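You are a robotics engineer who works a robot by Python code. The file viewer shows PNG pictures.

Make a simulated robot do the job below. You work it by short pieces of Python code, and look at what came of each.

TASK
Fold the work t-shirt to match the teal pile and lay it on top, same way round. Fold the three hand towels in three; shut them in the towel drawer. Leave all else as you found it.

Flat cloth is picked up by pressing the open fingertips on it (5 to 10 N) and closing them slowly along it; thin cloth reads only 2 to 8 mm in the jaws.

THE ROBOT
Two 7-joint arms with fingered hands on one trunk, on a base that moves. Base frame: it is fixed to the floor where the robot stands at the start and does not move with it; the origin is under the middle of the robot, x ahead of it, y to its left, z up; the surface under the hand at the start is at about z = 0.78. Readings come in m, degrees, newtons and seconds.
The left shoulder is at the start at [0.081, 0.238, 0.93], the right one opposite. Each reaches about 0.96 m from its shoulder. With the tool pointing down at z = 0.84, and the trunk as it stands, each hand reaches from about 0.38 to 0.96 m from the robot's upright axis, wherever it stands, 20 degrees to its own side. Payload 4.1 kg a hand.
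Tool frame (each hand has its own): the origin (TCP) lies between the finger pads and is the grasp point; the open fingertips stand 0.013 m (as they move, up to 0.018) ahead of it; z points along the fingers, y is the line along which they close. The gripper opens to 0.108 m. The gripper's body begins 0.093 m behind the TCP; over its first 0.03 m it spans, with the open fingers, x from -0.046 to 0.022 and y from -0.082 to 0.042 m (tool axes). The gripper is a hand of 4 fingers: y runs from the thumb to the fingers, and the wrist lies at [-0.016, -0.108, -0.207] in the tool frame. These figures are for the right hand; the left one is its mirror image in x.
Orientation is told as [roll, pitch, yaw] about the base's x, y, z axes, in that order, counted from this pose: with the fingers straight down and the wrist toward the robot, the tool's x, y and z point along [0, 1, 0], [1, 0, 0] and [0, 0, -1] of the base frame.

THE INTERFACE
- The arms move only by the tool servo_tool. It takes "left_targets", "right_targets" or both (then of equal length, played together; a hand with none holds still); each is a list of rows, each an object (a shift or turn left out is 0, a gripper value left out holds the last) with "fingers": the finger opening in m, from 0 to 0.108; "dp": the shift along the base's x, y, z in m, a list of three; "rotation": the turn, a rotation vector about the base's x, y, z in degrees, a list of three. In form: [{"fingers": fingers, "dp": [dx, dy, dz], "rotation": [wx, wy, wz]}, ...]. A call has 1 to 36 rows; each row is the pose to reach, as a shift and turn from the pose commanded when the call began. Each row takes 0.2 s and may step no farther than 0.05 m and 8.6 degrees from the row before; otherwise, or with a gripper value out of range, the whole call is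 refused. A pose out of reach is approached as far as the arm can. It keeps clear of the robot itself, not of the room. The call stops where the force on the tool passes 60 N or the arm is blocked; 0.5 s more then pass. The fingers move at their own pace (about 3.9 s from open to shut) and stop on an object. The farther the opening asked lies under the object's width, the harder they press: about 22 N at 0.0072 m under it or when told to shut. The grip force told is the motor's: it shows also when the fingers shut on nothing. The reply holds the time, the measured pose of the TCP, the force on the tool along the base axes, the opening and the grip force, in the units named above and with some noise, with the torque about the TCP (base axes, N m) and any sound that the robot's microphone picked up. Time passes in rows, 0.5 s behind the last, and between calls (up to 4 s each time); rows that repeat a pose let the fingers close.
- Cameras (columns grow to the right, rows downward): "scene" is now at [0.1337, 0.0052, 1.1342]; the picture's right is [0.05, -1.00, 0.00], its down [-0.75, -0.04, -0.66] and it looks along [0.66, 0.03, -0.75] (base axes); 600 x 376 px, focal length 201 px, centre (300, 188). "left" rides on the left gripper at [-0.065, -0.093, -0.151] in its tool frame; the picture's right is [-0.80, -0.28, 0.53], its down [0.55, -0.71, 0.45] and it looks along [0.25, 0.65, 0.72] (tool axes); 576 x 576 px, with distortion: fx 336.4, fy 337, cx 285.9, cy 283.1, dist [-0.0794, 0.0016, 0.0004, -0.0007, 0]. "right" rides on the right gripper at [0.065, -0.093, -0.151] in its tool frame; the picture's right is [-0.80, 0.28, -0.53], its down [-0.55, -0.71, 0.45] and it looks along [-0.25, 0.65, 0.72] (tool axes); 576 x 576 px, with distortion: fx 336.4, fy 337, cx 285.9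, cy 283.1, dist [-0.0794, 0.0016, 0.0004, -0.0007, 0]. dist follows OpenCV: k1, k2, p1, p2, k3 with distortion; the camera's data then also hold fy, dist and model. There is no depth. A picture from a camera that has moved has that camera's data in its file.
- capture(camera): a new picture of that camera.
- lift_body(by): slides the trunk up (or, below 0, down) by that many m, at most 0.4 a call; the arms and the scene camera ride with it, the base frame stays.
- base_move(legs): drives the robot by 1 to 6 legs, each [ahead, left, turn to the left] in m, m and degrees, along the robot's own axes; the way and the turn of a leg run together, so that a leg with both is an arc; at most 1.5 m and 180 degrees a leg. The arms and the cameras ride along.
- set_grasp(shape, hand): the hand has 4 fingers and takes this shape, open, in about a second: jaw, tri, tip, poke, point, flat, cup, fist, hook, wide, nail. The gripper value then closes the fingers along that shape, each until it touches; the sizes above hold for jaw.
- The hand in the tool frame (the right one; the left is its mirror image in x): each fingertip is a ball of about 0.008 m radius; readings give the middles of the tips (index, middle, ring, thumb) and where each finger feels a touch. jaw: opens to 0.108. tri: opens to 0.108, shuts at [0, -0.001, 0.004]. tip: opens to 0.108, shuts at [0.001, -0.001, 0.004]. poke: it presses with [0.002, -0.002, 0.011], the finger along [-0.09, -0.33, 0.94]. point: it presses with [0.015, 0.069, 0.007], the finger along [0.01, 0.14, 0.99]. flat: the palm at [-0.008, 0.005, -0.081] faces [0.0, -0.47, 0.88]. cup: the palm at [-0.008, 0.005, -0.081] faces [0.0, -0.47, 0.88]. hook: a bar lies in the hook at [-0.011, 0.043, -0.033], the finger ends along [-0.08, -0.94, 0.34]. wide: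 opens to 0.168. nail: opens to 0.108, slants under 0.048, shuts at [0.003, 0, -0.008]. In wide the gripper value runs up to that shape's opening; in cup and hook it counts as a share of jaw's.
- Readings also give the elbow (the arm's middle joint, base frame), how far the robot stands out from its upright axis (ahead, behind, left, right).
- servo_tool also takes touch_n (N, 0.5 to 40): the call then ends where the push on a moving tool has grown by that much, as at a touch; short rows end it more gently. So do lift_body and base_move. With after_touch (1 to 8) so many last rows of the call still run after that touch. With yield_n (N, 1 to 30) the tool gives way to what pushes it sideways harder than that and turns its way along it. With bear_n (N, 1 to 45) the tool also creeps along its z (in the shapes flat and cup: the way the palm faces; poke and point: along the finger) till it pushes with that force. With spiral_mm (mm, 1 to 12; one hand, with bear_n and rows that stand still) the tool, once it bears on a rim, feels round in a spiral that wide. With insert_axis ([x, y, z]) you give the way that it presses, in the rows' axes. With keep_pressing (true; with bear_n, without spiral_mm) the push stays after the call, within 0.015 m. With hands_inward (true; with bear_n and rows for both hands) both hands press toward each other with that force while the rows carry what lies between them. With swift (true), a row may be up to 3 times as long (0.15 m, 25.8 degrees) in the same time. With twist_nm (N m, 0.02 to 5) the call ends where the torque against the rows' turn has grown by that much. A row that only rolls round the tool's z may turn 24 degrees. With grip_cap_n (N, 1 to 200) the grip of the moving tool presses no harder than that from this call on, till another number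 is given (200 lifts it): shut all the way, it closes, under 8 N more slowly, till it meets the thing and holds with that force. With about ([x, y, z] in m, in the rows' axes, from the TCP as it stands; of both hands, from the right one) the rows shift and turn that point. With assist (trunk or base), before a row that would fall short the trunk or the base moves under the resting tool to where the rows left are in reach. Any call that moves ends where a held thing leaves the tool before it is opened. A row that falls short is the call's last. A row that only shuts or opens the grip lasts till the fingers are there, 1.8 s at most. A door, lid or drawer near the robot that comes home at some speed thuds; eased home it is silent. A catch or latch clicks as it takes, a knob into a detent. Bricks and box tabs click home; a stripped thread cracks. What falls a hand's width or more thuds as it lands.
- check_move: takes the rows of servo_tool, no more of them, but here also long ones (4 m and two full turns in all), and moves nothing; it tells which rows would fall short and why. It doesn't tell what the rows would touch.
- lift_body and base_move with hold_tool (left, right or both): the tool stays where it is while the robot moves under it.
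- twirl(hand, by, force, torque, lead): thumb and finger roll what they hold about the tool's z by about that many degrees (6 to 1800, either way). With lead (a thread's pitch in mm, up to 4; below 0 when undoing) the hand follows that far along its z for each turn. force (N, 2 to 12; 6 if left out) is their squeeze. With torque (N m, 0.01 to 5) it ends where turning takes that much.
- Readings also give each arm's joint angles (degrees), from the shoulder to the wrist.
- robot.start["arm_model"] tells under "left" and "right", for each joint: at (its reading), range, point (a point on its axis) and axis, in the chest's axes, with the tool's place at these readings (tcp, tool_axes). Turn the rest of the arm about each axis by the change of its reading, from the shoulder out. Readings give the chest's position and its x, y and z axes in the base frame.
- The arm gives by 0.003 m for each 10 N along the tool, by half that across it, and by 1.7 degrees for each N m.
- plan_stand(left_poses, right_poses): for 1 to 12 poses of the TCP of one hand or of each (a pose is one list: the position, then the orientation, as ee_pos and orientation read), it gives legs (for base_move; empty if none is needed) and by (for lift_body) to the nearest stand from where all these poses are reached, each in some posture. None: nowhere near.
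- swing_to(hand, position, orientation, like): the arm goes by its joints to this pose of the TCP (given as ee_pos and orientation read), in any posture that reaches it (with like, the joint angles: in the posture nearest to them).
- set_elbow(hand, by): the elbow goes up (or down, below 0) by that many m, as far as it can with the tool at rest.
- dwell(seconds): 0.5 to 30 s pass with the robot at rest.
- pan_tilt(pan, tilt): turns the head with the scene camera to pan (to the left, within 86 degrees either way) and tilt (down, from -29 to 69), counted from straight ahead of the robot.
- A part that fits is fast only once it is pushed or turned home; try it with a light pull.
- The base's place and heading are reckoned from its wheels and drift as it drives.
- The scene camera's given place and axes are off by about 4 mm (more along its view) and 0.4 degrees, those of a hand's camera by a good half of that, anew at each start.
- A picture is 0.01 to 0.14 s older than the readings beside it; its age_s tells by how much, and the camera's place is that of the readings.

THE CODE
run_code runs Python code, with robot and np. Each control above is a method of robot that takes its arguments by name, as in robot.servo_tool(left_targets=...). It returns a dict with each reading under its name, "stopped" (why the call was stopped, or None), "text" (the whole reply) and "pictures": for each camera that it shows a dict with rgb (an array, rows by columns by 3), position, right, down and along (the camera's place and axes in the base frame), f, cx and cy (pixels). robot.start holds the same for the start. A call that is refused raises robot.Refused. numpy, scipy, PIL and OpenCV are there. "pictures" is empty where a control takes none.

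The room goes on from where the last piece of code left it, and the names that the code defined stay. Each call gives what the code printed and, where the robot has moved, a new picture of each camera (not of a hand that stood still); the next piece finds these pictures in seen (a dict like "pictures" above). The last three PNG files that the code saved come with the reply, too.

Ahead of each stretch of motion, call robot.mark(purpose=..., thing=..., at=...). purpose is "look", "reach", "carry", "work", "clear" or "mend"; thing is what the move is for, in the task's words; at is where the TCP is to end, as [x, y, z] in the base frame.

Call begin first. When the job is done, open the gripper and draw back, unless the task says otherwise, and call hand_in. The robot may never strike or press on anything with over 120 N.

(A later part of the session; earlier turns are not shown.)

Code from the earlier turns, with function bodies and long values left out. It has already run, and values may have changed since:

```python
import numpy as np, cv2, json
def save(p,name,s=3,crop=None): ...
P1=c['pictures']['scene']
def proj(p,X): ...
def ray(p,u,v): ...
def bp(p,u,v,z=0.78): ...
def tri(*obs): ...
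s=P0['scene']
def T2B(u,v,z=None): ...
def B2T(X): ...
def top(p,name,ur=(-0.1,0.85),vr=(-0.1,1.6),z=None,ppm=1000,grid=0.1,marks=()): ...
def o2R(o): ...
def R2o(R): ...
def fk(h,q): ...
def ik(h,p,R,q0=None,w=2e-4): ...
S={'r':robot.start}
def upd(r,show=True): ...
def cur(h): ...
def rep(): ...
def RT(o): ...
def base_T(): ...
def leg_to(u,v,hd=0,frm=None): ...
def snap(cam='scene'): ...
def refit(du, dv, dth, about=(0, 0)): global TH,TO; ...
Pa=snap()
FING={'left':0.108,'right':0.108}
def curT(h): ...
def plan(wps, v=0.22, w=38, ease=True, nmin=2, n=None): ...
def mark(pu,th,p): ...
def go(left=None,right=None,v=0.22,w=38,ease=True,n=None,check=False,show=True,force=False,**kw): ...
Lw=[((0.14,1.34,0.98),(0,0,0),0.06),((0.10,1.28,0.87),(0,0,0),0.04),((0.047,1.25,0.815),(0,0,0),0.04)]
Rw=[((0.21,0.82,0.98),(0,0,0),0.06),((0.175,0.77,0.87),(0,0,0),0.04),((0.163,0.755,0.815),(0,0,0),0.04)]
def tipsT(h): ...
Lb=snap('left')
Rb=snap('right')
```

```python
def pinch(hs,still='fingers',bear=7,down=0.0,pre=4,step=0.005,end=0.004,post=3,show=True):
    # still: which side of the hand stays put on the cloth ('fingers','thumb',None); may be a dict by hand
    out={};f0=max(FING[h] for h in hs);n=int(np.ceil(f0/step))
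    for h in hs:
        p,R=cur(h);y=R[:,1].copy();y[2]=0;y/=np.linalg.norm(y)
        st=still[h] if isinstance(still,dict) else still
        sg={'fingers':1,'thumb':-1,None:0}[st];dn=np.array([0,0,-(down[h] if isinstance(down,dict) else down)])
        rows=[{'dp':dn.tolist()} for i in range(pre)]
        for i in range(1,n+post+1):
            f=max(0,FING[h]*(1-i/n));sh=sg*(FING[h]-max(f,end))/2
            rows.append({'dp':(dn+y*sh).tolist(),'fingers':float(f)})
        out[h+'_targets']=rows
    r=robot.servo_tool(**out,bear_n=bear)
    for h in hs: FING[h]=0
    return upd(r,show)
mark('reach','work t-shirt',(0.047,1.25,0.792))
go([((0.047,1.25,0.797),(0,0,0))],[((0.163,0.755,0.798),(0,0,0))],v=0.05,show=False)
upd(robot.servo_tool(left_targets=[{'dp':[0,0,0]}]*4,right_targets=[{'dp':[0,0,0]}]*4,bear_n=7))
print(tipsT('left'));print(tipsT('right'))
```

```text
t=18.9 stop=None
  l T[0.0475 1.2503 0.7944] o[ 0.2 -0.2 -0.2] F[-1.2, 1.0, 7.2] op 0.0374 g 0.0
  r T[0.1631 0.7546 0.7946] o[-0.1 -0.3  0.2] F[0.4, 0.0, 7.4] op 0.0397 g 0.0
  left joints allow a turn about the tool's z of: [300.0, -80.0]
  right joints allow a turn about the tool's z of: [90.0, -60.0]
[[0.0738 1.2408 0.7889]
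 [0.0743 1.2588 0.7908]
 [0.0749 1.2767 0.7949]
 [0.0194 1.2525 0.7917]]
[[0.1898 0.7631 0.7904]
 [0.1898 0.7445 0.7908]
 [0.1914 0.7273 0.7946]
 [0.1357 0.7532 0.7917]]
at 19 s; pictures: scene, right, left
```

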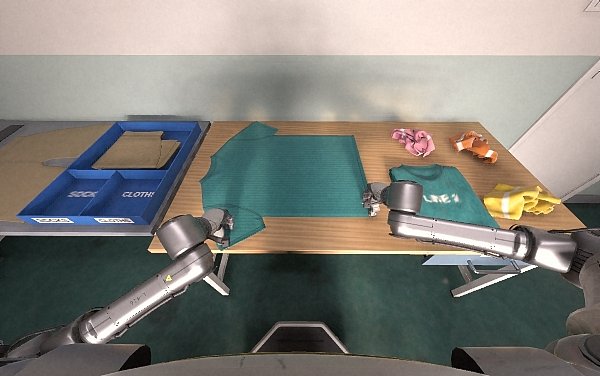

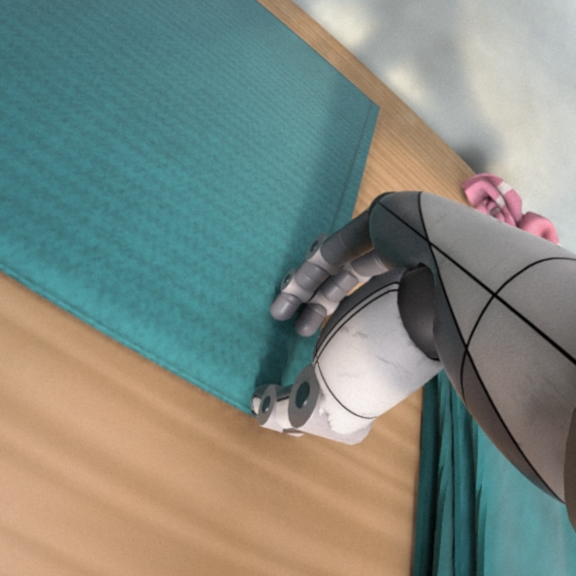

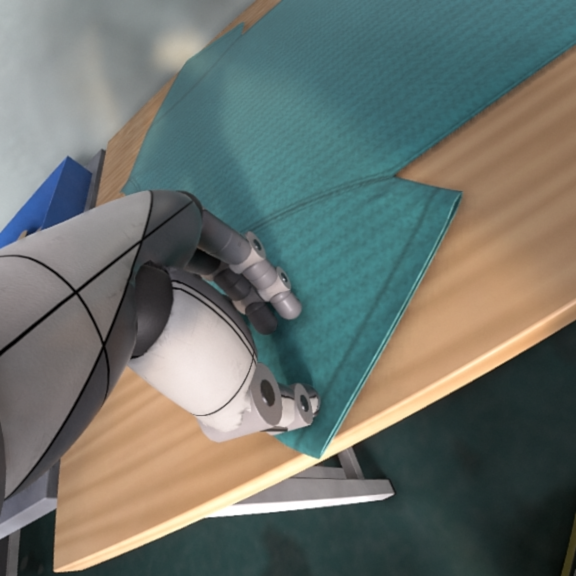

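```python
mark('work','work t-shirt',(0.065,1.25,0.794))
pinch(['left','right'],pre=1)
print(tipsT('left'));print(tipsT('right'));print(S['r']['text'])
```

```text
t=21.8 stop=None
  l T[0.0646 1.2499 0.7935] o[ 0.1 -0.1 -0.1] F[-3.1, 1.5, 7.8] op 0.0087 g 22.1
  r T[0.1813 0.7554 0.7943] o[-0.  -0.3  0.2] F[-0.1, -1.0, 8.2] op 0.0049 g 22.2
  left joints allow a turn about the tool's z of: [300.0, -80.0]
  right joints allow a turn about the tool's z of: [100.0, -60.0]
[[0.0757 1.2418 0.7893]
 [0.0748 1.2601 0.7911]
 [0.0714 1.2773 0.7936]
 [0.0617 1.2479 0.7935]]
[[0.1903 0.7647 0.7899]
 [0.1912 0.746  0.7919]
 [0.1877 0.7283 0.7944]
 [0.1767 0.7571 0.7941]]
clock: 21.8
left_ee_pos: [0.2367, 0.9246, 0.7935]
left_orientation: [0.1, -0.1, 24.6]
left_ft_force: [-3.1, 1.5, 7.8]
left_mean force: [-2.78, 1.07, 7.88]
left_moment: [-0.61, -0.26, -0.07]
left_opening: 0.0087
left_grip_force: 22.1
left_shape: jaw
left_fingertips: [[-0.0081, 0.0111, 0.0042], [0.0102, 0.0102, 0.0024], [0.0274, 0.0067, 0.0], [-0.002, -0.0029, 0.0]]
left_joint angles: [3.2, 43.8, -38.4, 134.6, 5.6, -81.7, 54.8]
left_elbow: [-0.181, 0.997, 0.918]
right_ee_pos: [0.5497, 0.5244, 0.7943]
right_orientation: [0.0, -0.3, 25.0]
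right_ft_force: [-0.1, -1.0, 8.2]
right_mean force: [-0.56, -0.62, 8.1]
right_moment: [0.0, -0.06, 0.12]
right_opening: 0.0049
right_grip_force: 22.2
right_shape: jaw
right_fingertips: [[0.0093, 0.009, 0.0044], [-0.0094, 0.0098, 0.0025], [-0.0271, 0.0063, -0.0001], [0.0017, -0.0046, 0.0002]]
right_joint angles: [35.6, 59.9, -67.0, 119.9, 17.7, -66.2, 79.6]
right_elbow: [0.392, 0.133, 1.053]
left joints allow a turn about the tool's z of: [300.0, -80.0]
right joints allow a turn about the tool's z of: [100.0, -60.0]
trunk travel left (down, up): [-0.712, 0.228]
robot x, y, heading: [-0.0783, 0.5044, 25.0]
stands out: [0.63, 0.29, 0.57, 0.61]
chest position: [-0.0763, 0.5054, 1.2055]
chest axes: [[0.9053, 0.4248, -0.0013], [-0.4248, 0.9053, 0.0002], [0.0012, 0.0004, 1.0]]
head pan, tilt: [0.0, 49.9]
at 22 s; pictures: scene, right, left
```

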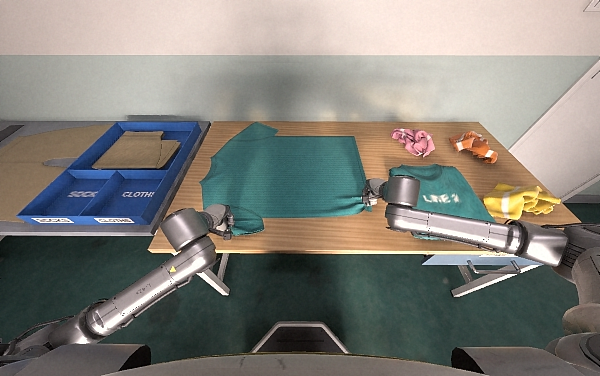

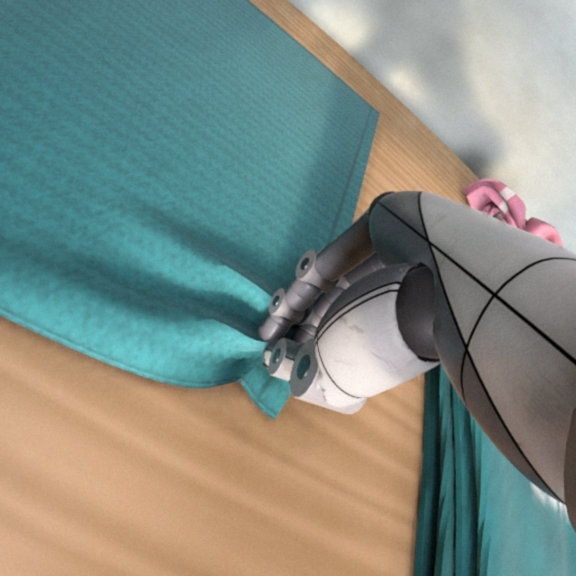

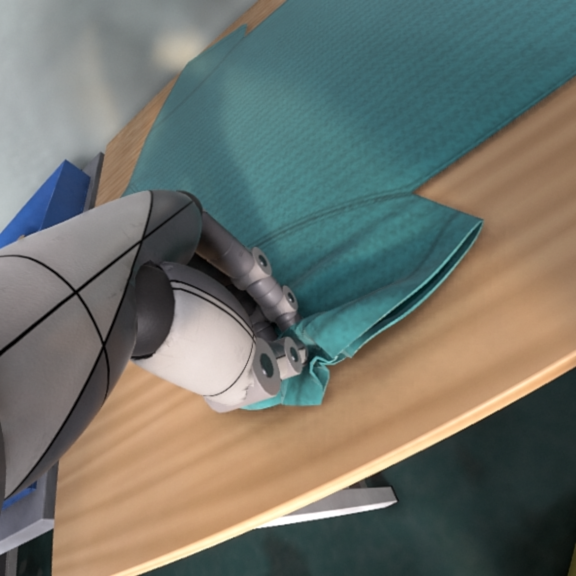

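```python
Lw=[((0.085,1.25,0.835),(0,0,0)),((0.15,1.25,0.905),),((0.245,1.25,0.945),),((0.34,1.25,0.895),),((0.395,1.25,0.825),)]
Rw=[((0.19,0.755,0.815),(0,0,0)),((0.215,0.755,0.845),),((0.255,0.753,0.86),),((0.283,0.753,0.84),),((0.295,0.753,0.815),)]
mark('work','work t-shirt',Lw[-1][0]);go(Lw,Rw,v=0.13)
def look(ur=(-0.05,0.8),vr=(0.65,1.55),ppm=1200,z=None,name='t0.png',cam='scene',grid=0.1):
    p=snap(cam);top(p,name,ur=ur,vr=vr,ppm=ppm,z=z,grid=grid);return p
look(z=0.783);
```

```text
t=26.1 stop=None
  l T[0.3955 1.2495 0.8215] o[-0.2  0.   0.2] F[-0.7, 0.3, 1.5] op 0.0017 g 22.4
  r T[0.2946 0.7529 0.8116] o[ 0.1  0.1 -0.1] F[-0.2, 1.3, 1.5] op 0.0004 g 21.6
  left joints allow a turn about the tool's z of: [70.0, -90.0]
  right joints allow a turn about the tool's z of: [130.0, -50.0]
at 26 s; pictures: scene, right, left, t0.png
```

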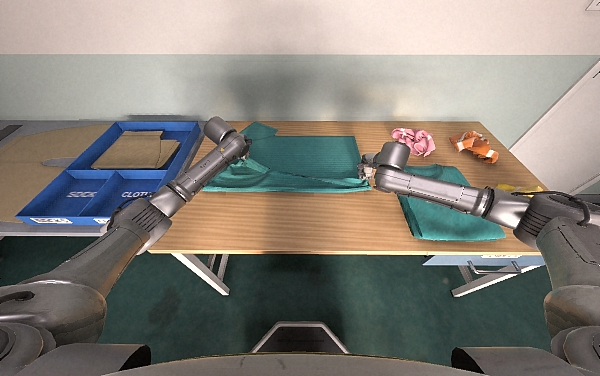

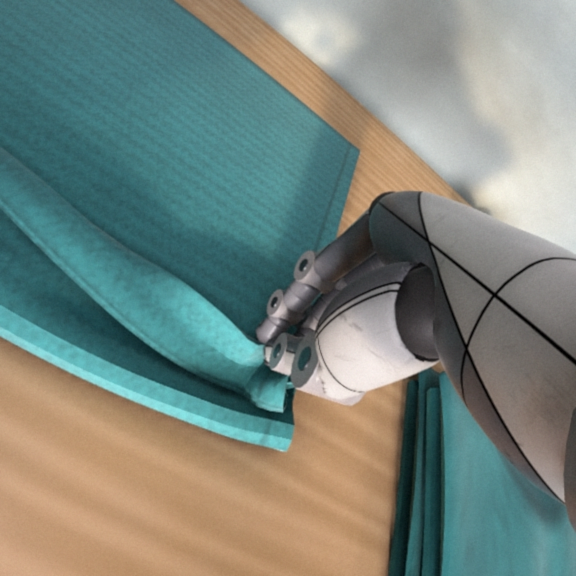

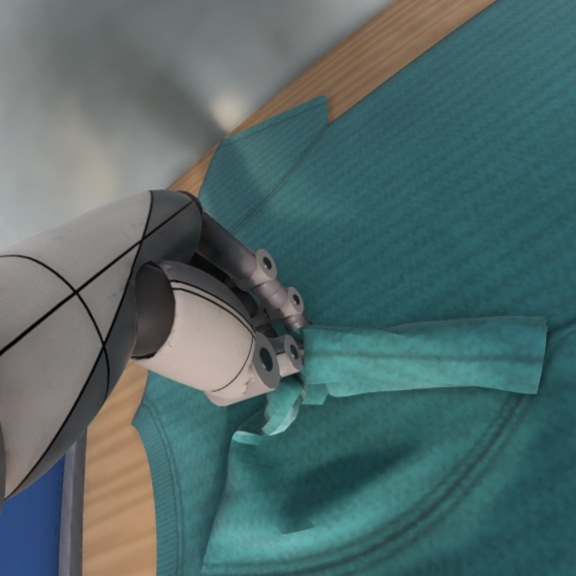

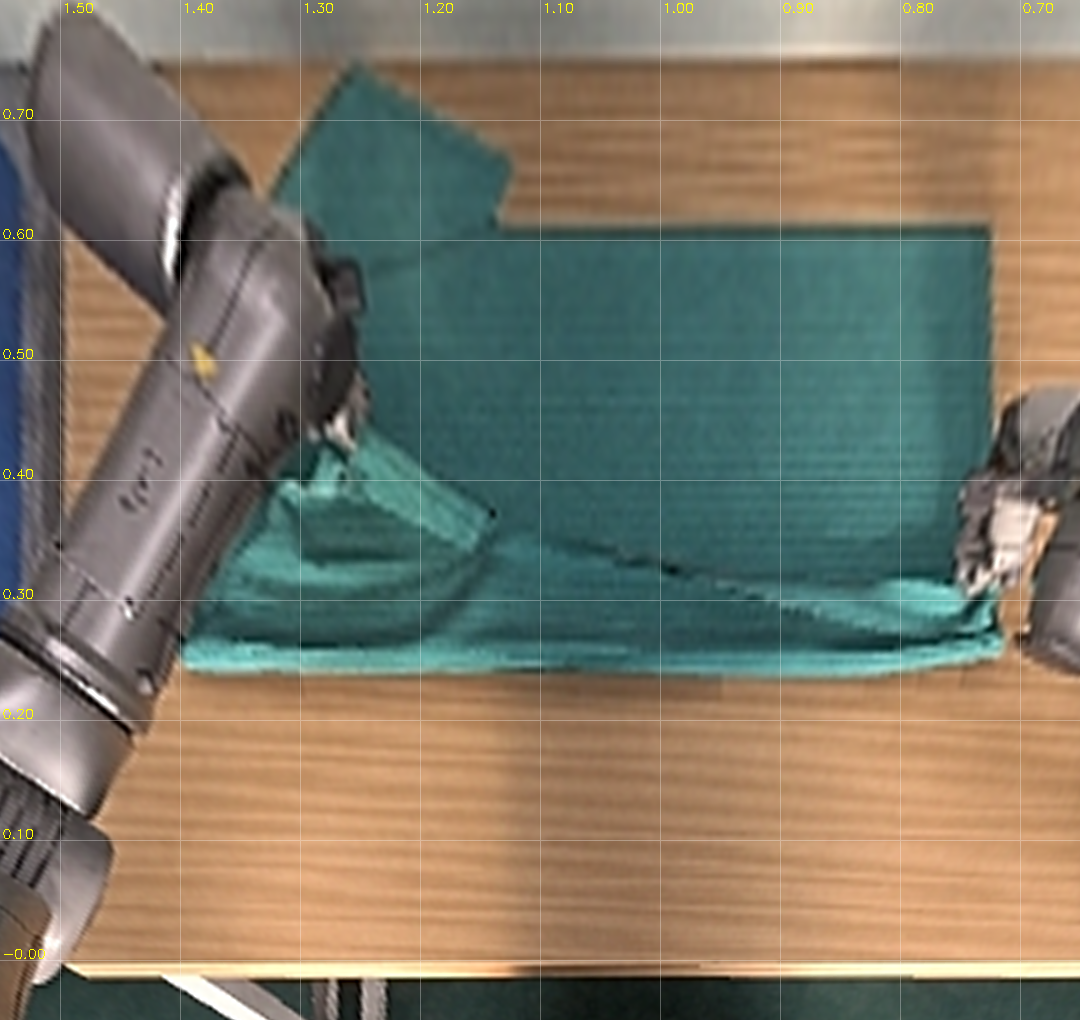

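```python
Lw=[((0.402,1.25,0.803),(0,0,0),0.0),((0.408,1.25,0.802),None,0.014),((0.418,1.25,0.802),None,0.034),((0.455,1.25,0.802),None,0.04),((0.49,1.25,0.808),None,0.04),((0.52,1.25,0.86),None,0.04)]
Rw=[((0.290,0.753,0.803),(0,0,0),0.0),((0.296,0.753,0.802),None,0.014),((0.306,0.753,0.802),None,0.034),((0.343,0.753,0.802),None,0.04),((0.378,0.753,0.808),None,0.04),((0.41,0.753,0.86),None,0.04)]
mark('clear','work t-shirt',Lw[-1][0])
go(Lw[:3],Rw[:3],v=0.022,ease=False,show=False)
go(Lw[3:],Rw[3:],v=0.08)
look(z=0.783);
```

```text
Traceback (most recent call last):
  File "code16", line 5, in <module>
    go(Lw[3:],Rw[3:],v=0.08)
    ~~^^^^^^^^^^^^^^^^^^^^^^
  File "code10", line 8, in go
    if 'short' in txt and not force: raise RuntimeError(txt)
                                     ^^^^^^^^^^^^^^^^^^^^^^^
RuntimeError: left hand would fall short: row 8, 9, 10, 11 (row 8: the arm is stretched; short by 0.009 m and 0.0 degrees; the last pose is in reach with the trunk moved by -0.05 m; with assist the robot looks for a place from which the rows are in reach)
at 29 s; pictures: scene, right, left
```

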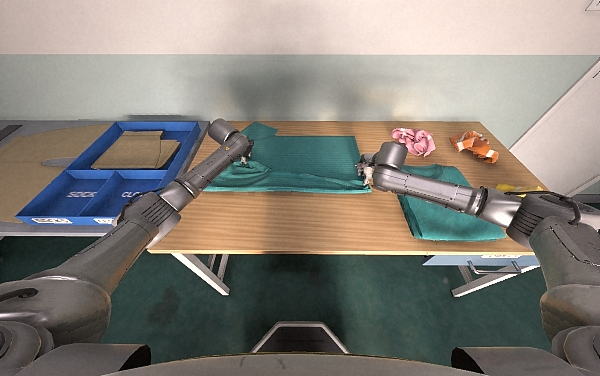

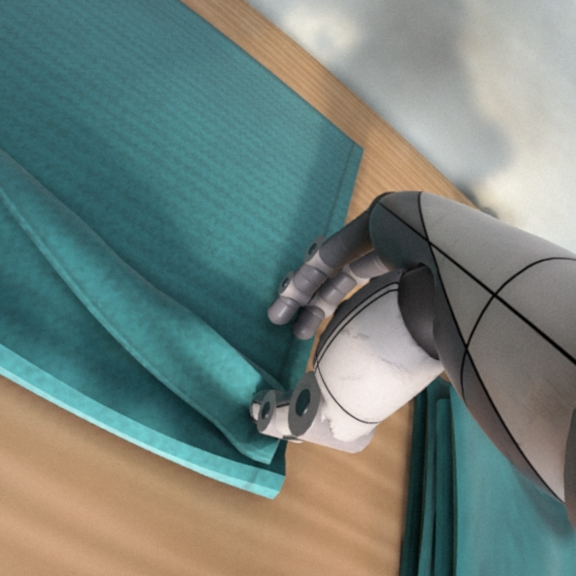

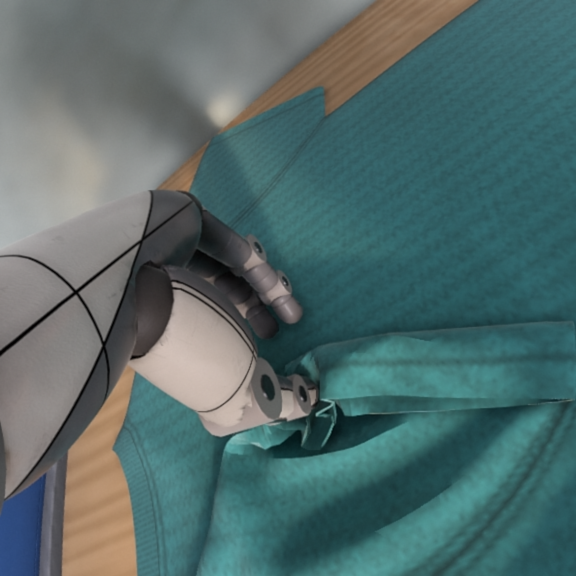

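```python
Lw=[((0.45,1.25,0.802),(0,0,0),0.034),((0.468,1.245,0.804),None,0.034),((0.474,1.24,0.83),None,0.04),((0.45,1.24,0.89),None,0.04)]
Rw=[((0.345,0.753,0.801),(0,0,0),0.034),((0.378,0.753,0.802),None,0.034),((0.40,0.753,0.83),None,0.04),((0.40,0.753,0.89),None,0.04)]
go(Lw,Rw,v=0.08)
look(z=0.783);
```

```text
t=31.6 stop=None
  l T[0.4506 1.2405 0.89  ] o[ 0.  -0.2  0. ] F[-2.0, 2.5, 2.7] op 0.0372 g 0.2
  r T[0.4001 0.7528 0.8898] o[ 0.1  0.  -0.2] F[0.1, 1.5, -2.0] op 0.0380 g 0.1
  left joints allow a turn about the tool's z of: [50.0, -70.0]
  right joints allow a turn about the tool's z of: [100.0, -80.0]
at 32 s; pictures: scene, right, left, t0.png
```

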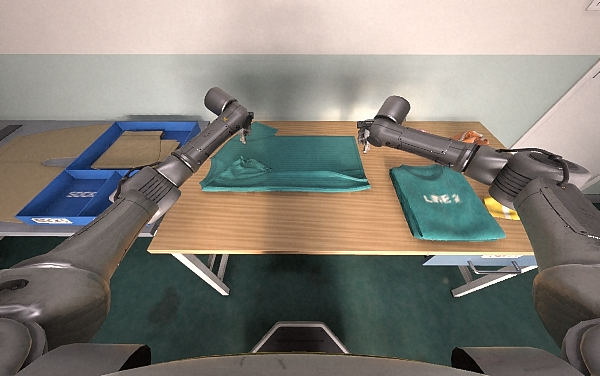

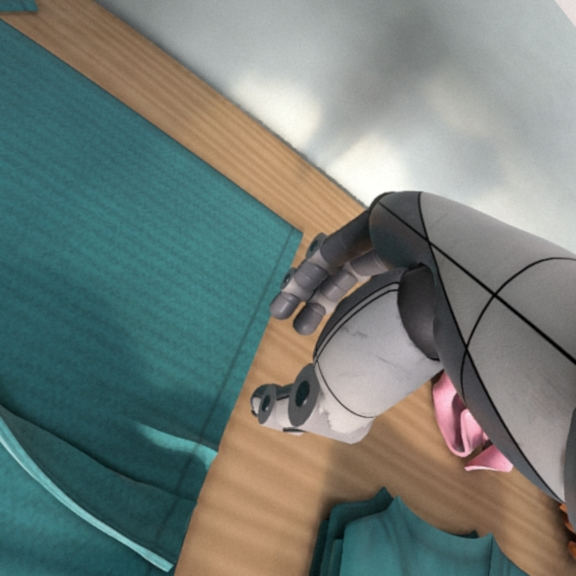

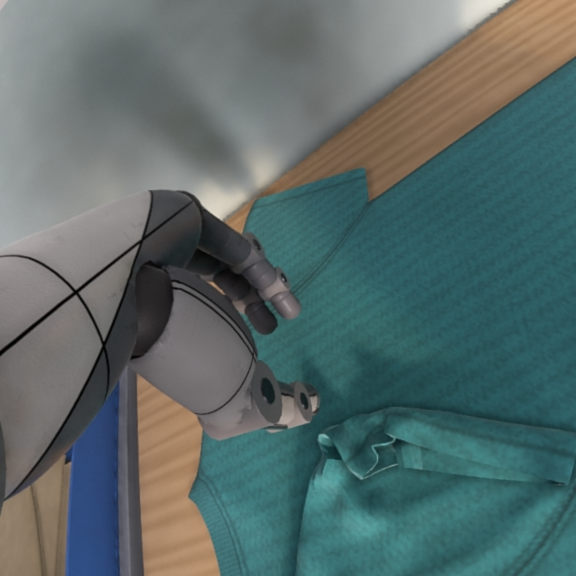

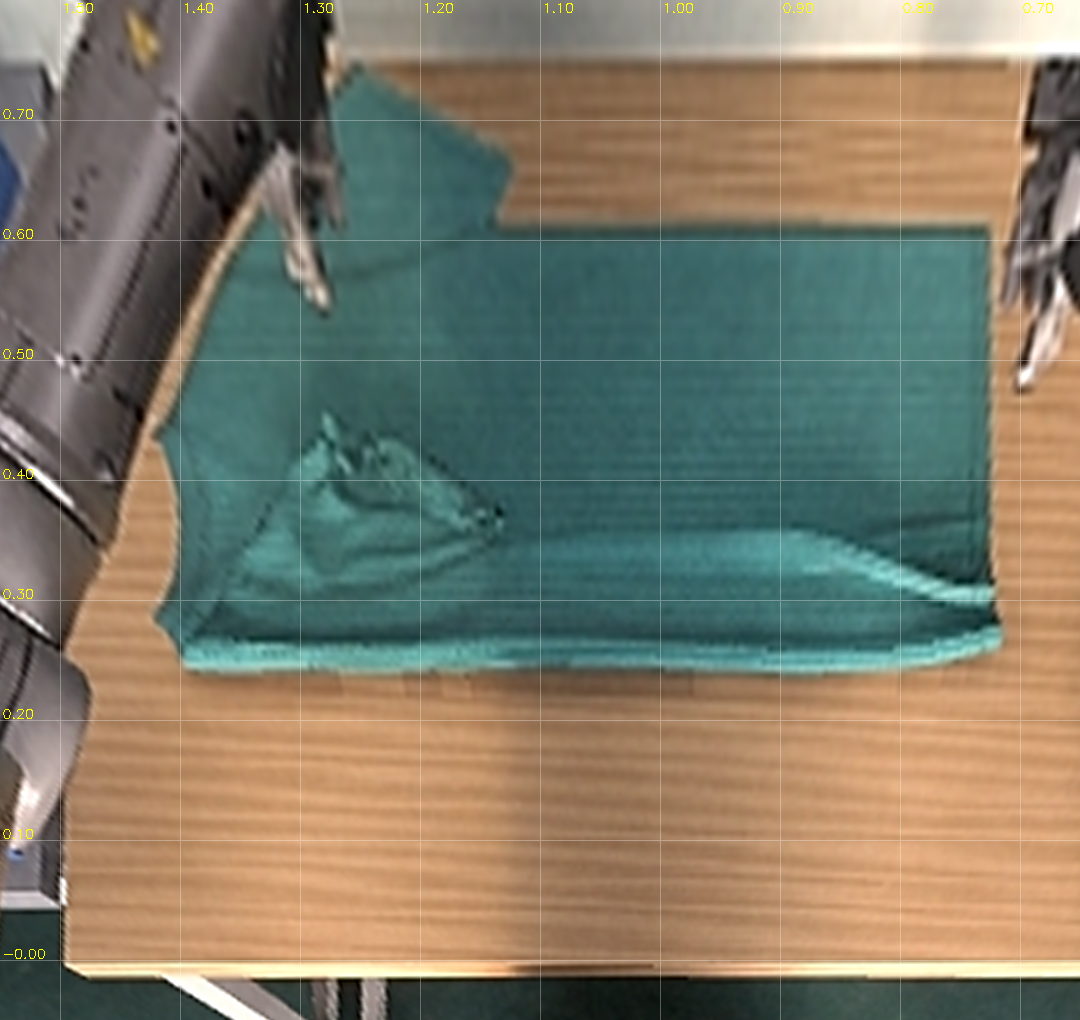

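```python
Lb=snap('left');Rb=snap('right')
save(Lb,'c0.png',4,(270,360,576,576))
save(Rb,'c1.png',4,(0,340,300,576))
top(Rb,'t1.png',ur=(0.2,0.7),vr=(0.65,1.1),ppm=2000,grid=0.05,z=0.785)
top(Lb,None)
print(S['r']['chest axes'],S['r']['chest position'])
```

```text
[[0.9053, 0.4247, -0.0051], [-0.4247, 0.9053, 0.0002], [0.0047, 0.002, 1.0]] [-0.0721, 0.5072, 1.2055]
at 32 s; pictures: c0.png, c1.png, t1.png
```

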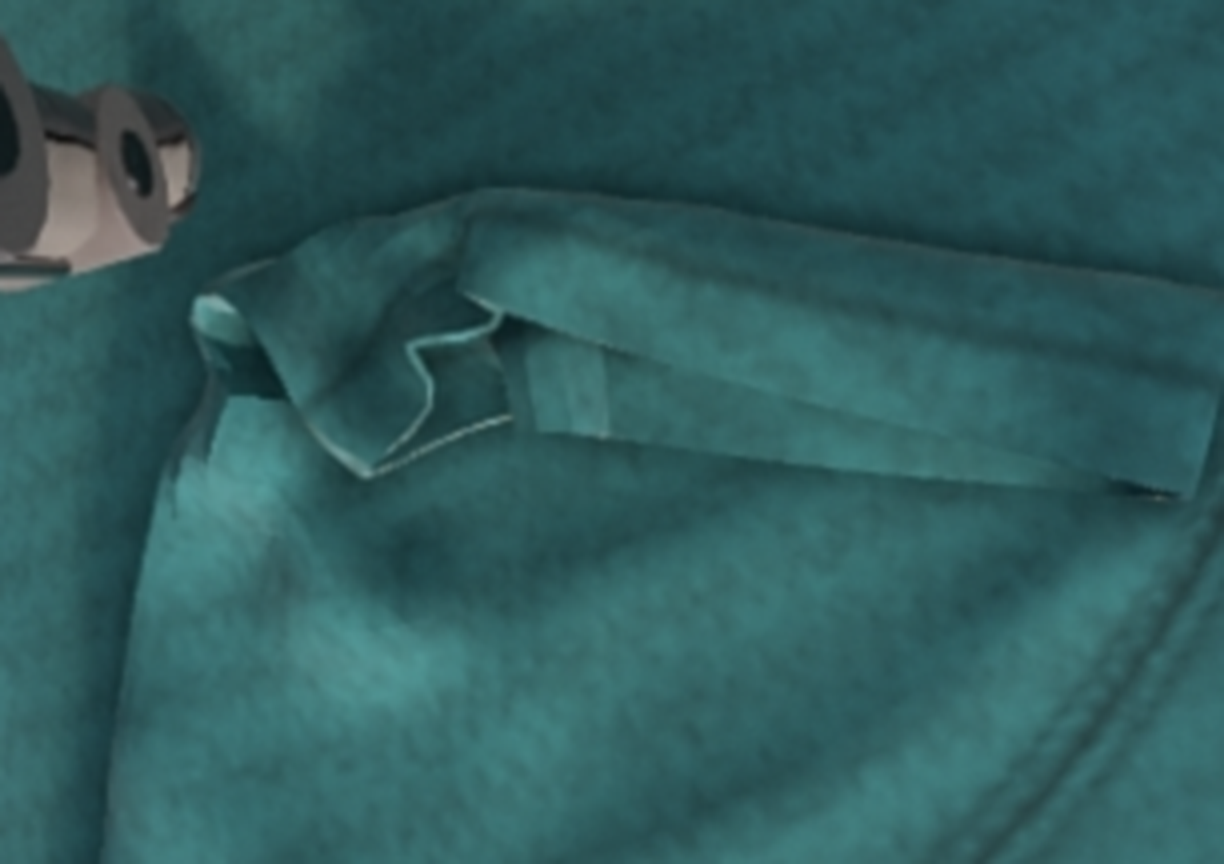

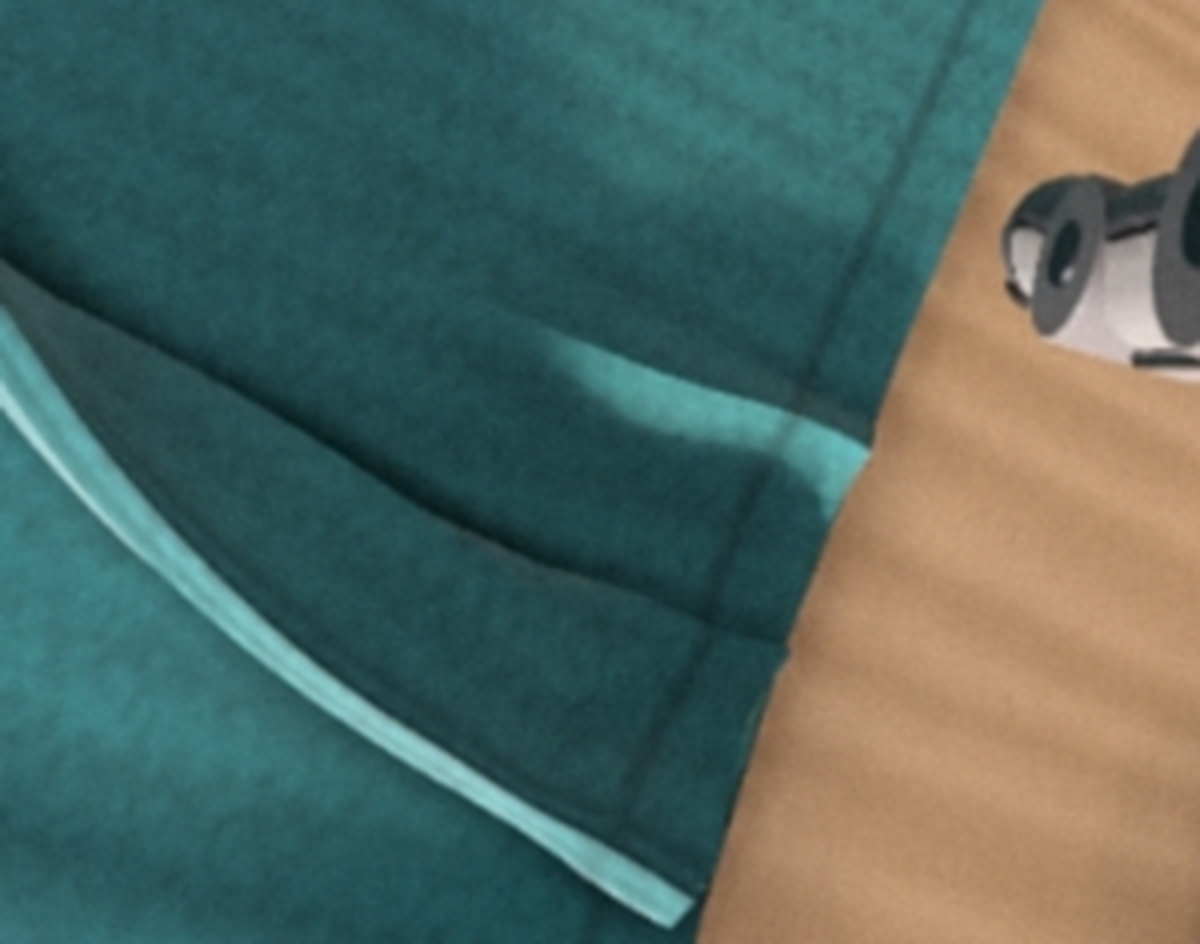

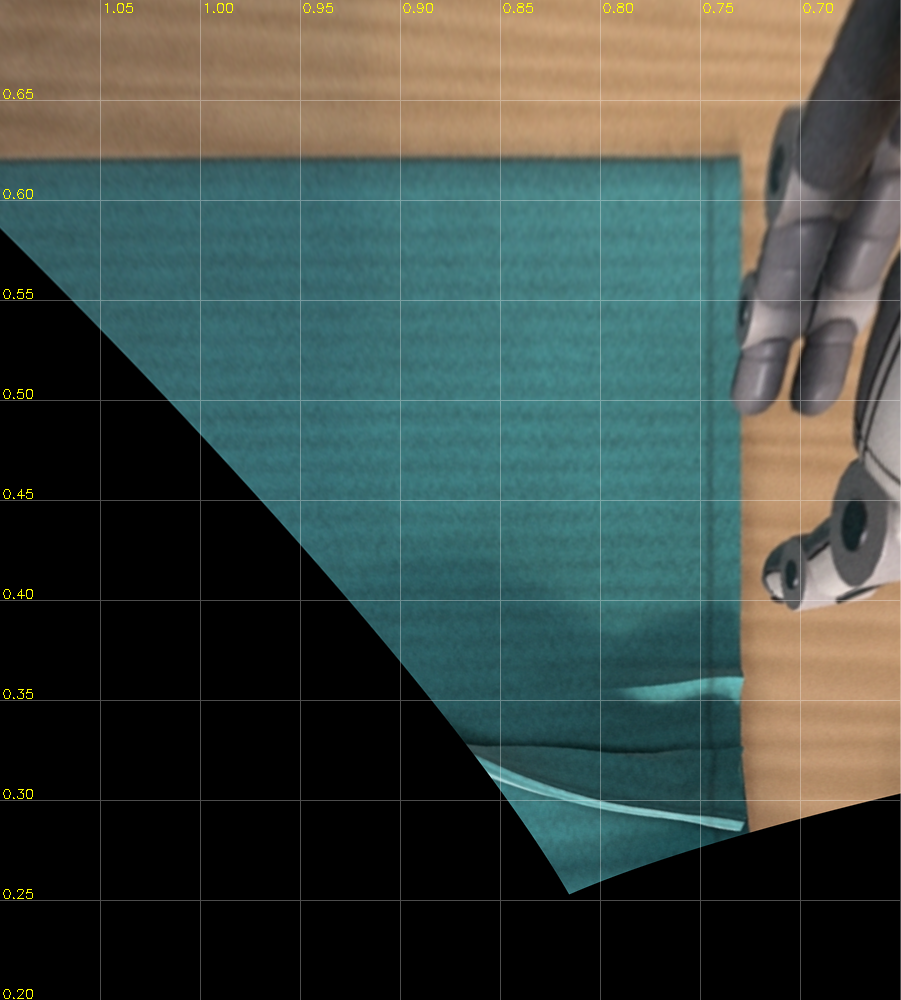

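```python
Pb=snap()
def uvT(p,u,v,z): return proj(p,T2B(u,v,z))
save(Pb,'c0.png',10,(195,145,300,200));save(Pb,'c1.png',10,(300,150,390,200))
for z in (0.785,0.795,0.805):
    print(z,'hemcorner',B2T(bp(Rb,170,567.5,z)),'mid',B2T(bp(Rb,50,457,z)),'cufftip',B2T(bp(Lb,270+370/4,360+475/4,z)),'cuff2',B2T(bp(Lb,270+1185/4,360+497/4,z)),'cuffmid',B2T(bp(Lb,270+700/4,360+445/4,z)))
    print('   scene',B2T(bp(Pb,*uvT(Pb,0.305,0.723,0.783),z)),B2T(bp(Pb,*uvT(Pb,0.335,0.83,0.783),z)))
```

```text
0.785 hemcorner [0.2874 0.7297 0.785 ] mid [0.3157 0.826  0.785 ] cufftip [0.3949 1.2645 0.785 ] cuff2 [0.3445 1.153  0.785 ] cuffmid [0.378  1.2105 0.785 ]
   scene [0.3032 0.7239 0.785 ] [0.3331 0.8306 0.785 ]
0.795 hemcorner [0.2881 0.7331 0.795 ] mid [0.3153 0.8257 0.795 ] cufftip [0.3934 1.261  0.795 ] cuff2 [0.3449 1.1538 0.795 ] cuffmid [0.3772 1.2091 0.795 ]
   scene [0.2942 0.7283 0.795 ] [0.3236 0.8333 0.795 ]
0.805 hemcorner [0.2889 0.7366 0.805 ] mid [0.315  0.8253 0.805 ] cufftip [0.392  1.2575 0.805 ] cuff2 [0.3454 1.1547 0.805 ] cuffmid [0.3764 1.2077 0.805 ]
   scene [0.2852 0.7328 0.805 ] [0.3141 0.836  0.805 ]
at 32 s; pictures: c0.png, c1.png
```

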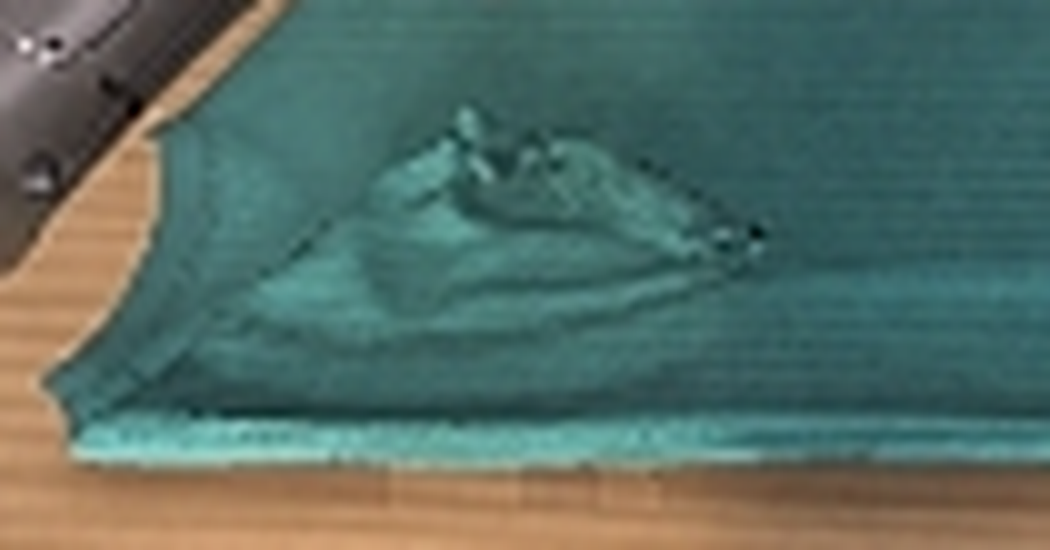

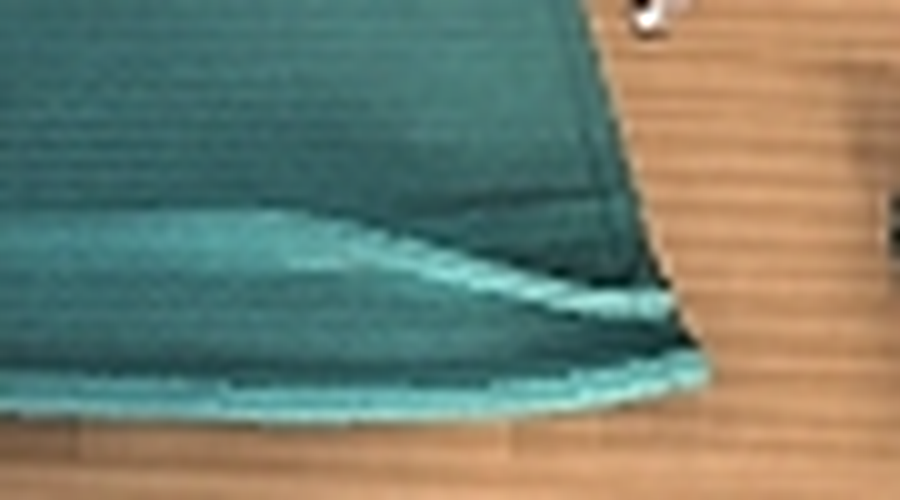

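```python
def at_tip(tip,o,off):  # TCP (table frame) so that the tool point off lies at tip
    return tuple(np.array(tip)-o2R(o)@np.array(off))
oL=(0,-28,-15);oR=(0,-28,15);thL=(0.002,-0.028,0.0027);thR=(-0.001,-0.0275,0.0028)
Lw=[(at_tip(t,oL,thL),oL) for t in [(0.345,1.215,0.84),(0.345,1.213,0.80),(0.39,1.19,0.799),(0.435,1.17,0.801),(0.46,1.18,0.86)]]
Rw=[(at_tip(t,oR,thR),oR) for t in [(0.283,0.83,0.84),(0.285,0.825,0.80),(0.315,0.775,0.80),(0.355,0.74,0.803),(0.39,0.74,0.86)]]
mark('mend','work t-shirt',Lw[-1][0])
go(Lw[:2],Rw[:2],v=0.12,show=False);go(Lw[2:],Rw[2:],v=0.08)
look(z=0.783);
```

```text
t=38.0 stop=None
  l T[0.483  1.1717 0.875 ] o[ -0.4 -27.9 -14.4] F[-1.4, 0.3, -1.1] op 0.0374 g 0.0
  r T[0.4122 0.7471 0.8752] o[  0.  -27.9  15. ] F[-0.1, -1.4, 1.4] op 0.0382 g 0.1
  left joints allow a turn about the tool's z of: [20.0, -110.0]
  right joints allow a turn about the tool's z of: [180.0, -110.0]
at 38 s; pictures: scene, right, left, t0.png
```

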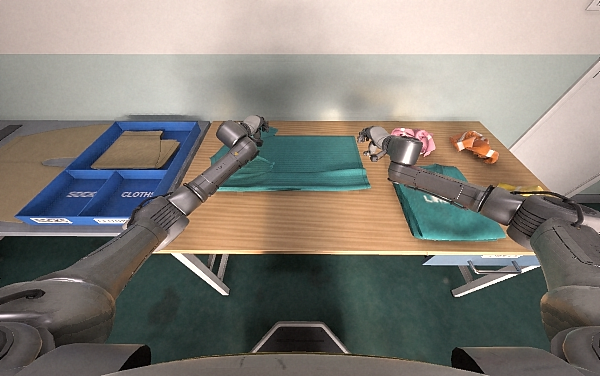

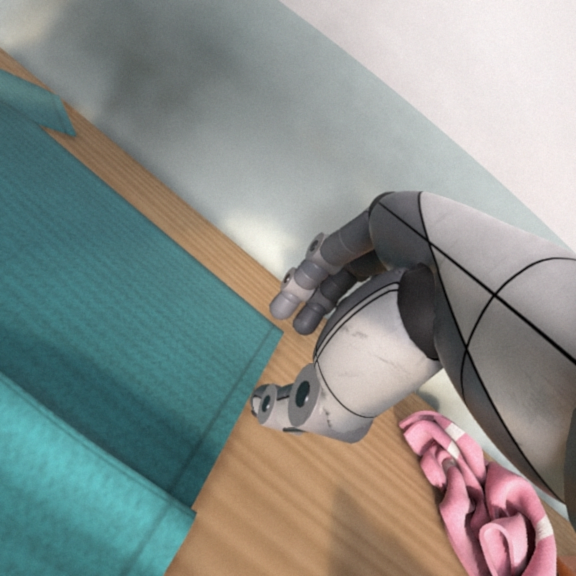

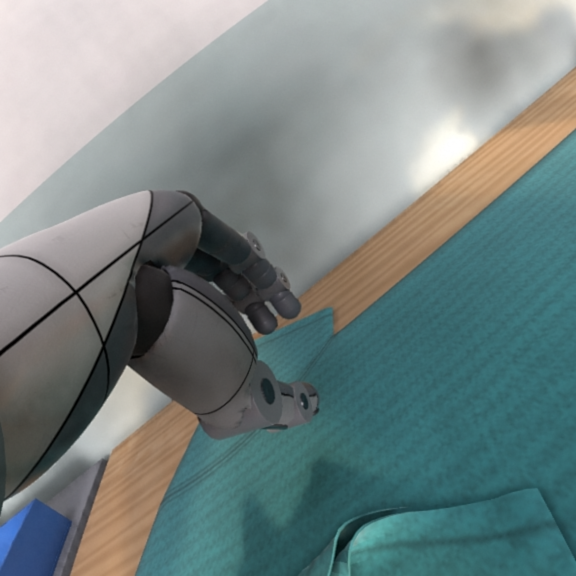

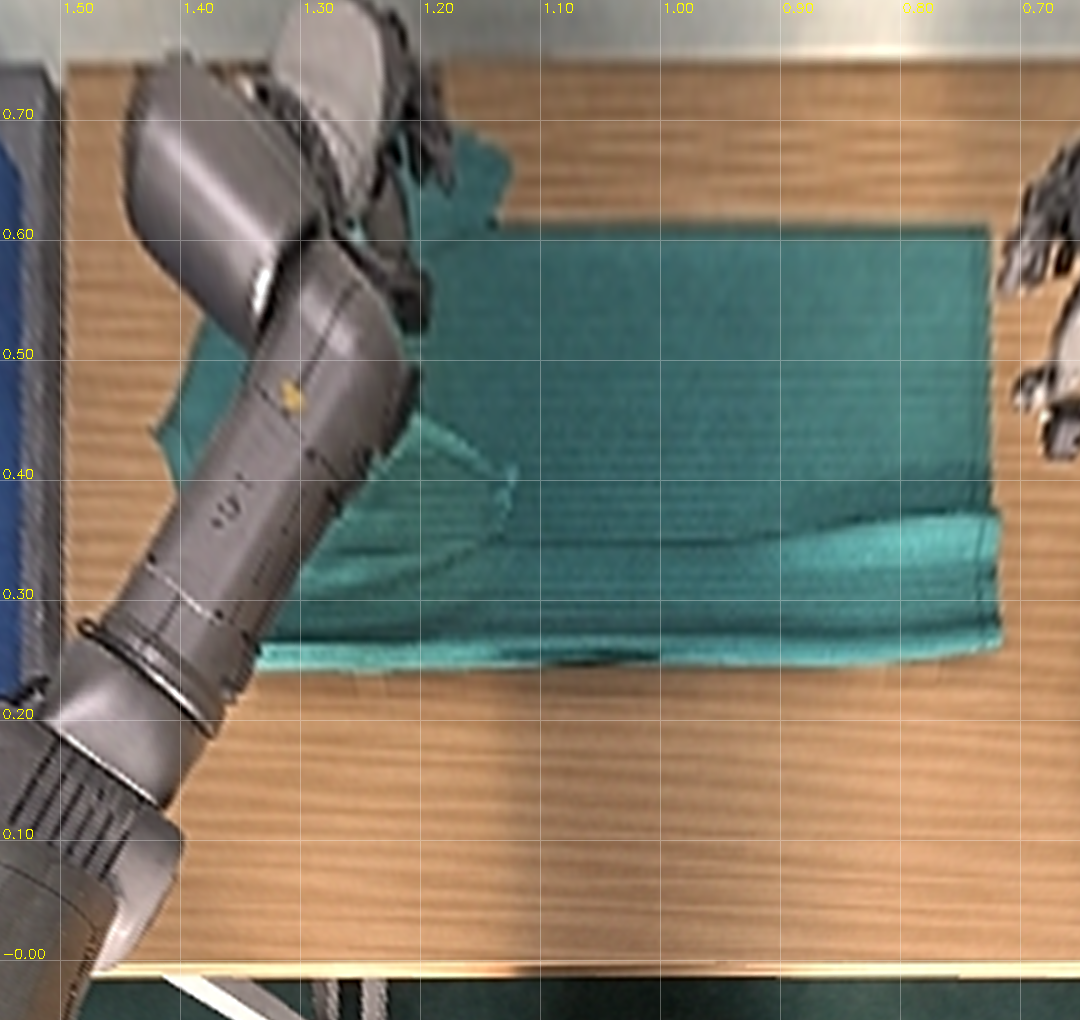

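```python
def reach(h,y,z,lift,o):
    lo,hi=0.6,1.1;q=np.array([60,30,-30,40,20,-50,60.])
    for i in range(8):
        m=(lo+hi)/2;q1,e=ik(h,np.array([m-0.004,y,z-0.927-lift]),o2R(o),q)
        if e<0.001: lo=m;q=q1
        else: hi=m
    return lo
for lift in (0.28,0.22,0.16): print(lift,[round(reach('left',0.26,0.794,lift,o),3) for o in ([0,0,0],[0,-3,0],[0,0,-15],[0,0,15])])
print(base_T())
```

```text
0.28 [0.893, 0.901, 0.881, 0.893]
0.22 [0.909, 0.918, 0.899, 0.911]
0.16 [0.92, 0.93, 0.911, 0.922]
[-0.3975  1.0002  0.25  ]
at 38 s; pictures: none, as the robot has not moved
```

```python
print('baseboard',B2T(bp(s,280/3,657/3,0)),B2T(bp(s,630/3,563/3,0)))
# wall paint line from two heights
def wall_u(p1,a,p2,b):
    o1,d1=ray(p1,*a);o2,d2=ray(p2,*b);res=[]
    for u in np.arange(0.74,0.9,0.02):
        z=[]
        for o,d in((o1,d1),(o2,d2)):
            A=B2T(o);Bq=B2T(o+d);t=(u-A[0])/(Bq[0]-A[0]);z.append((A+(Bq-A)*t)[2])
        res.append((round(u,2),round(z[0]-z[1],4)))
    return res
print(wall_u(P1,(400,183/3),Pa,(280,163/3)))
mark('reach','work t-shirt',(0.70,1.17,0.875))
upd(robot.base_move(legs=[leg_to(-0.185,1.0,0)]));print(base_T())
look(z=0.783);
```

```text
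baseboard [0.771  1.4573 0.    ] [0.7736 0.7136 0.    ]
[(np.float64(0.74), np.float64(-0.0135)), (np.float64(0.76), np.float64(-0.0085)), (np.float64(0.78), np.float64(-0.0035)), (np.float64(0.8), np.float64(0.0015)), (np.float64(0.82), np.float64(0.0064)), (np.float64(0.84), np.float64(0.0114)), (np.float64(0.86), np.float64(0.0164)), (np.float64(0.88), np.float64(0.0214)), (np.float64(0.9), np.float64(0.0264))]
t=40.5 stop=None
  l T[0.6929 1.1703 0.8754] o[ -0.4 -27.9 -14.8] F[-0.9, -0.5, 0.3] op 0.0374 g 0.1
  r T[0.6202 0.7467 0.8756] o[ -0.1 -27.9  14.7] F[0.6, -0.8, 2.0] op 0.0382 g 0.0
[-0.1882  1.0022  0.25  ]
at 41 s; pictures: scene, right, left, t0.png
```

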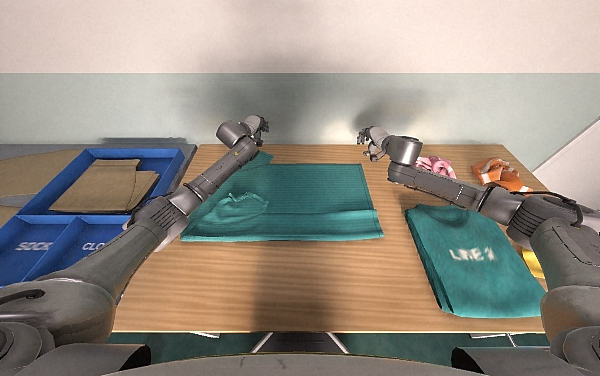

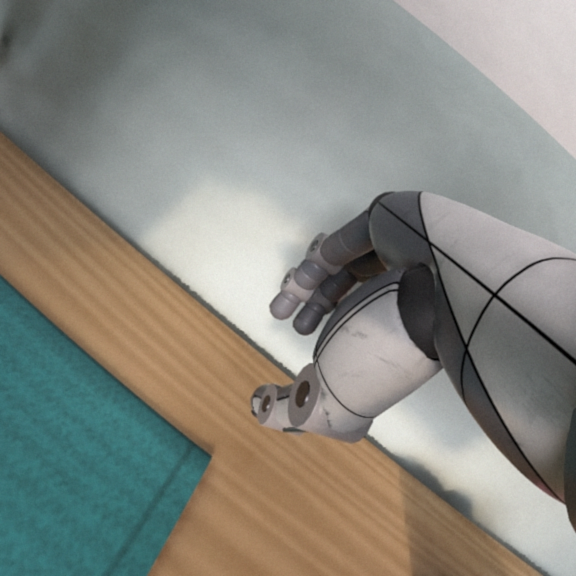

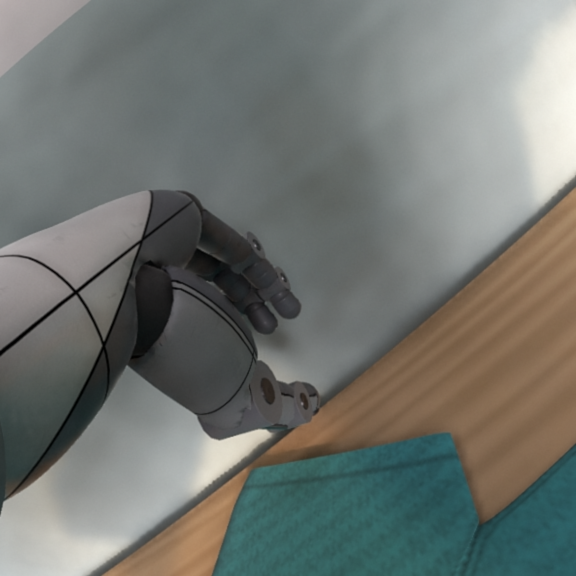

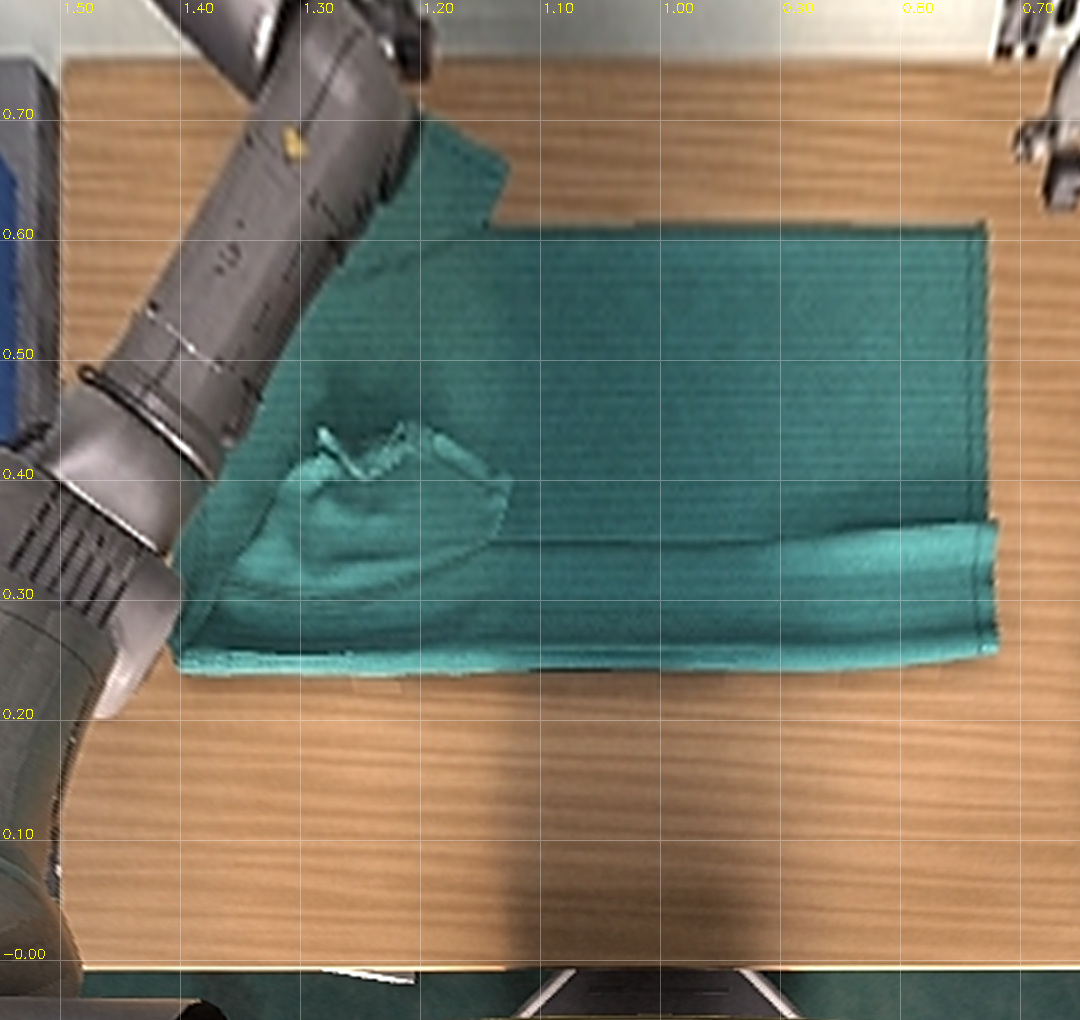

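```python
Lb=snap('left');Rb=snap('right')
for n,p,uv in (('tip',Lb,(252,467)),('cuff2',Lb,(450,433)),('pit',Lb,(481,523)),('hem',Rb,(213,455)),('edge',Rb,(0,277))): print(n,B2T(bp(p,*uv,0.782)))
print(S['r']['left_elbow'],B2T(S['r']['left_elbow']),B2T(S['r']['right_elbow']))
```

```text
tip [0.7507 1.2654 0.782 ]
cuff2 [0.6643 1.1284 0.782 ]
pit [0.6171 1.1474 0.782 ]
hem [0.6212 0.7323 0.782 ]
edge [0.6179 0.9193 0.782 ]
[0.307, 1.063, 0.982] [0.1864 1.3461 0.982 ] [0.1448 0.513  1.058 ]
at 41 s; pictures: none, as the robot has not moved
```

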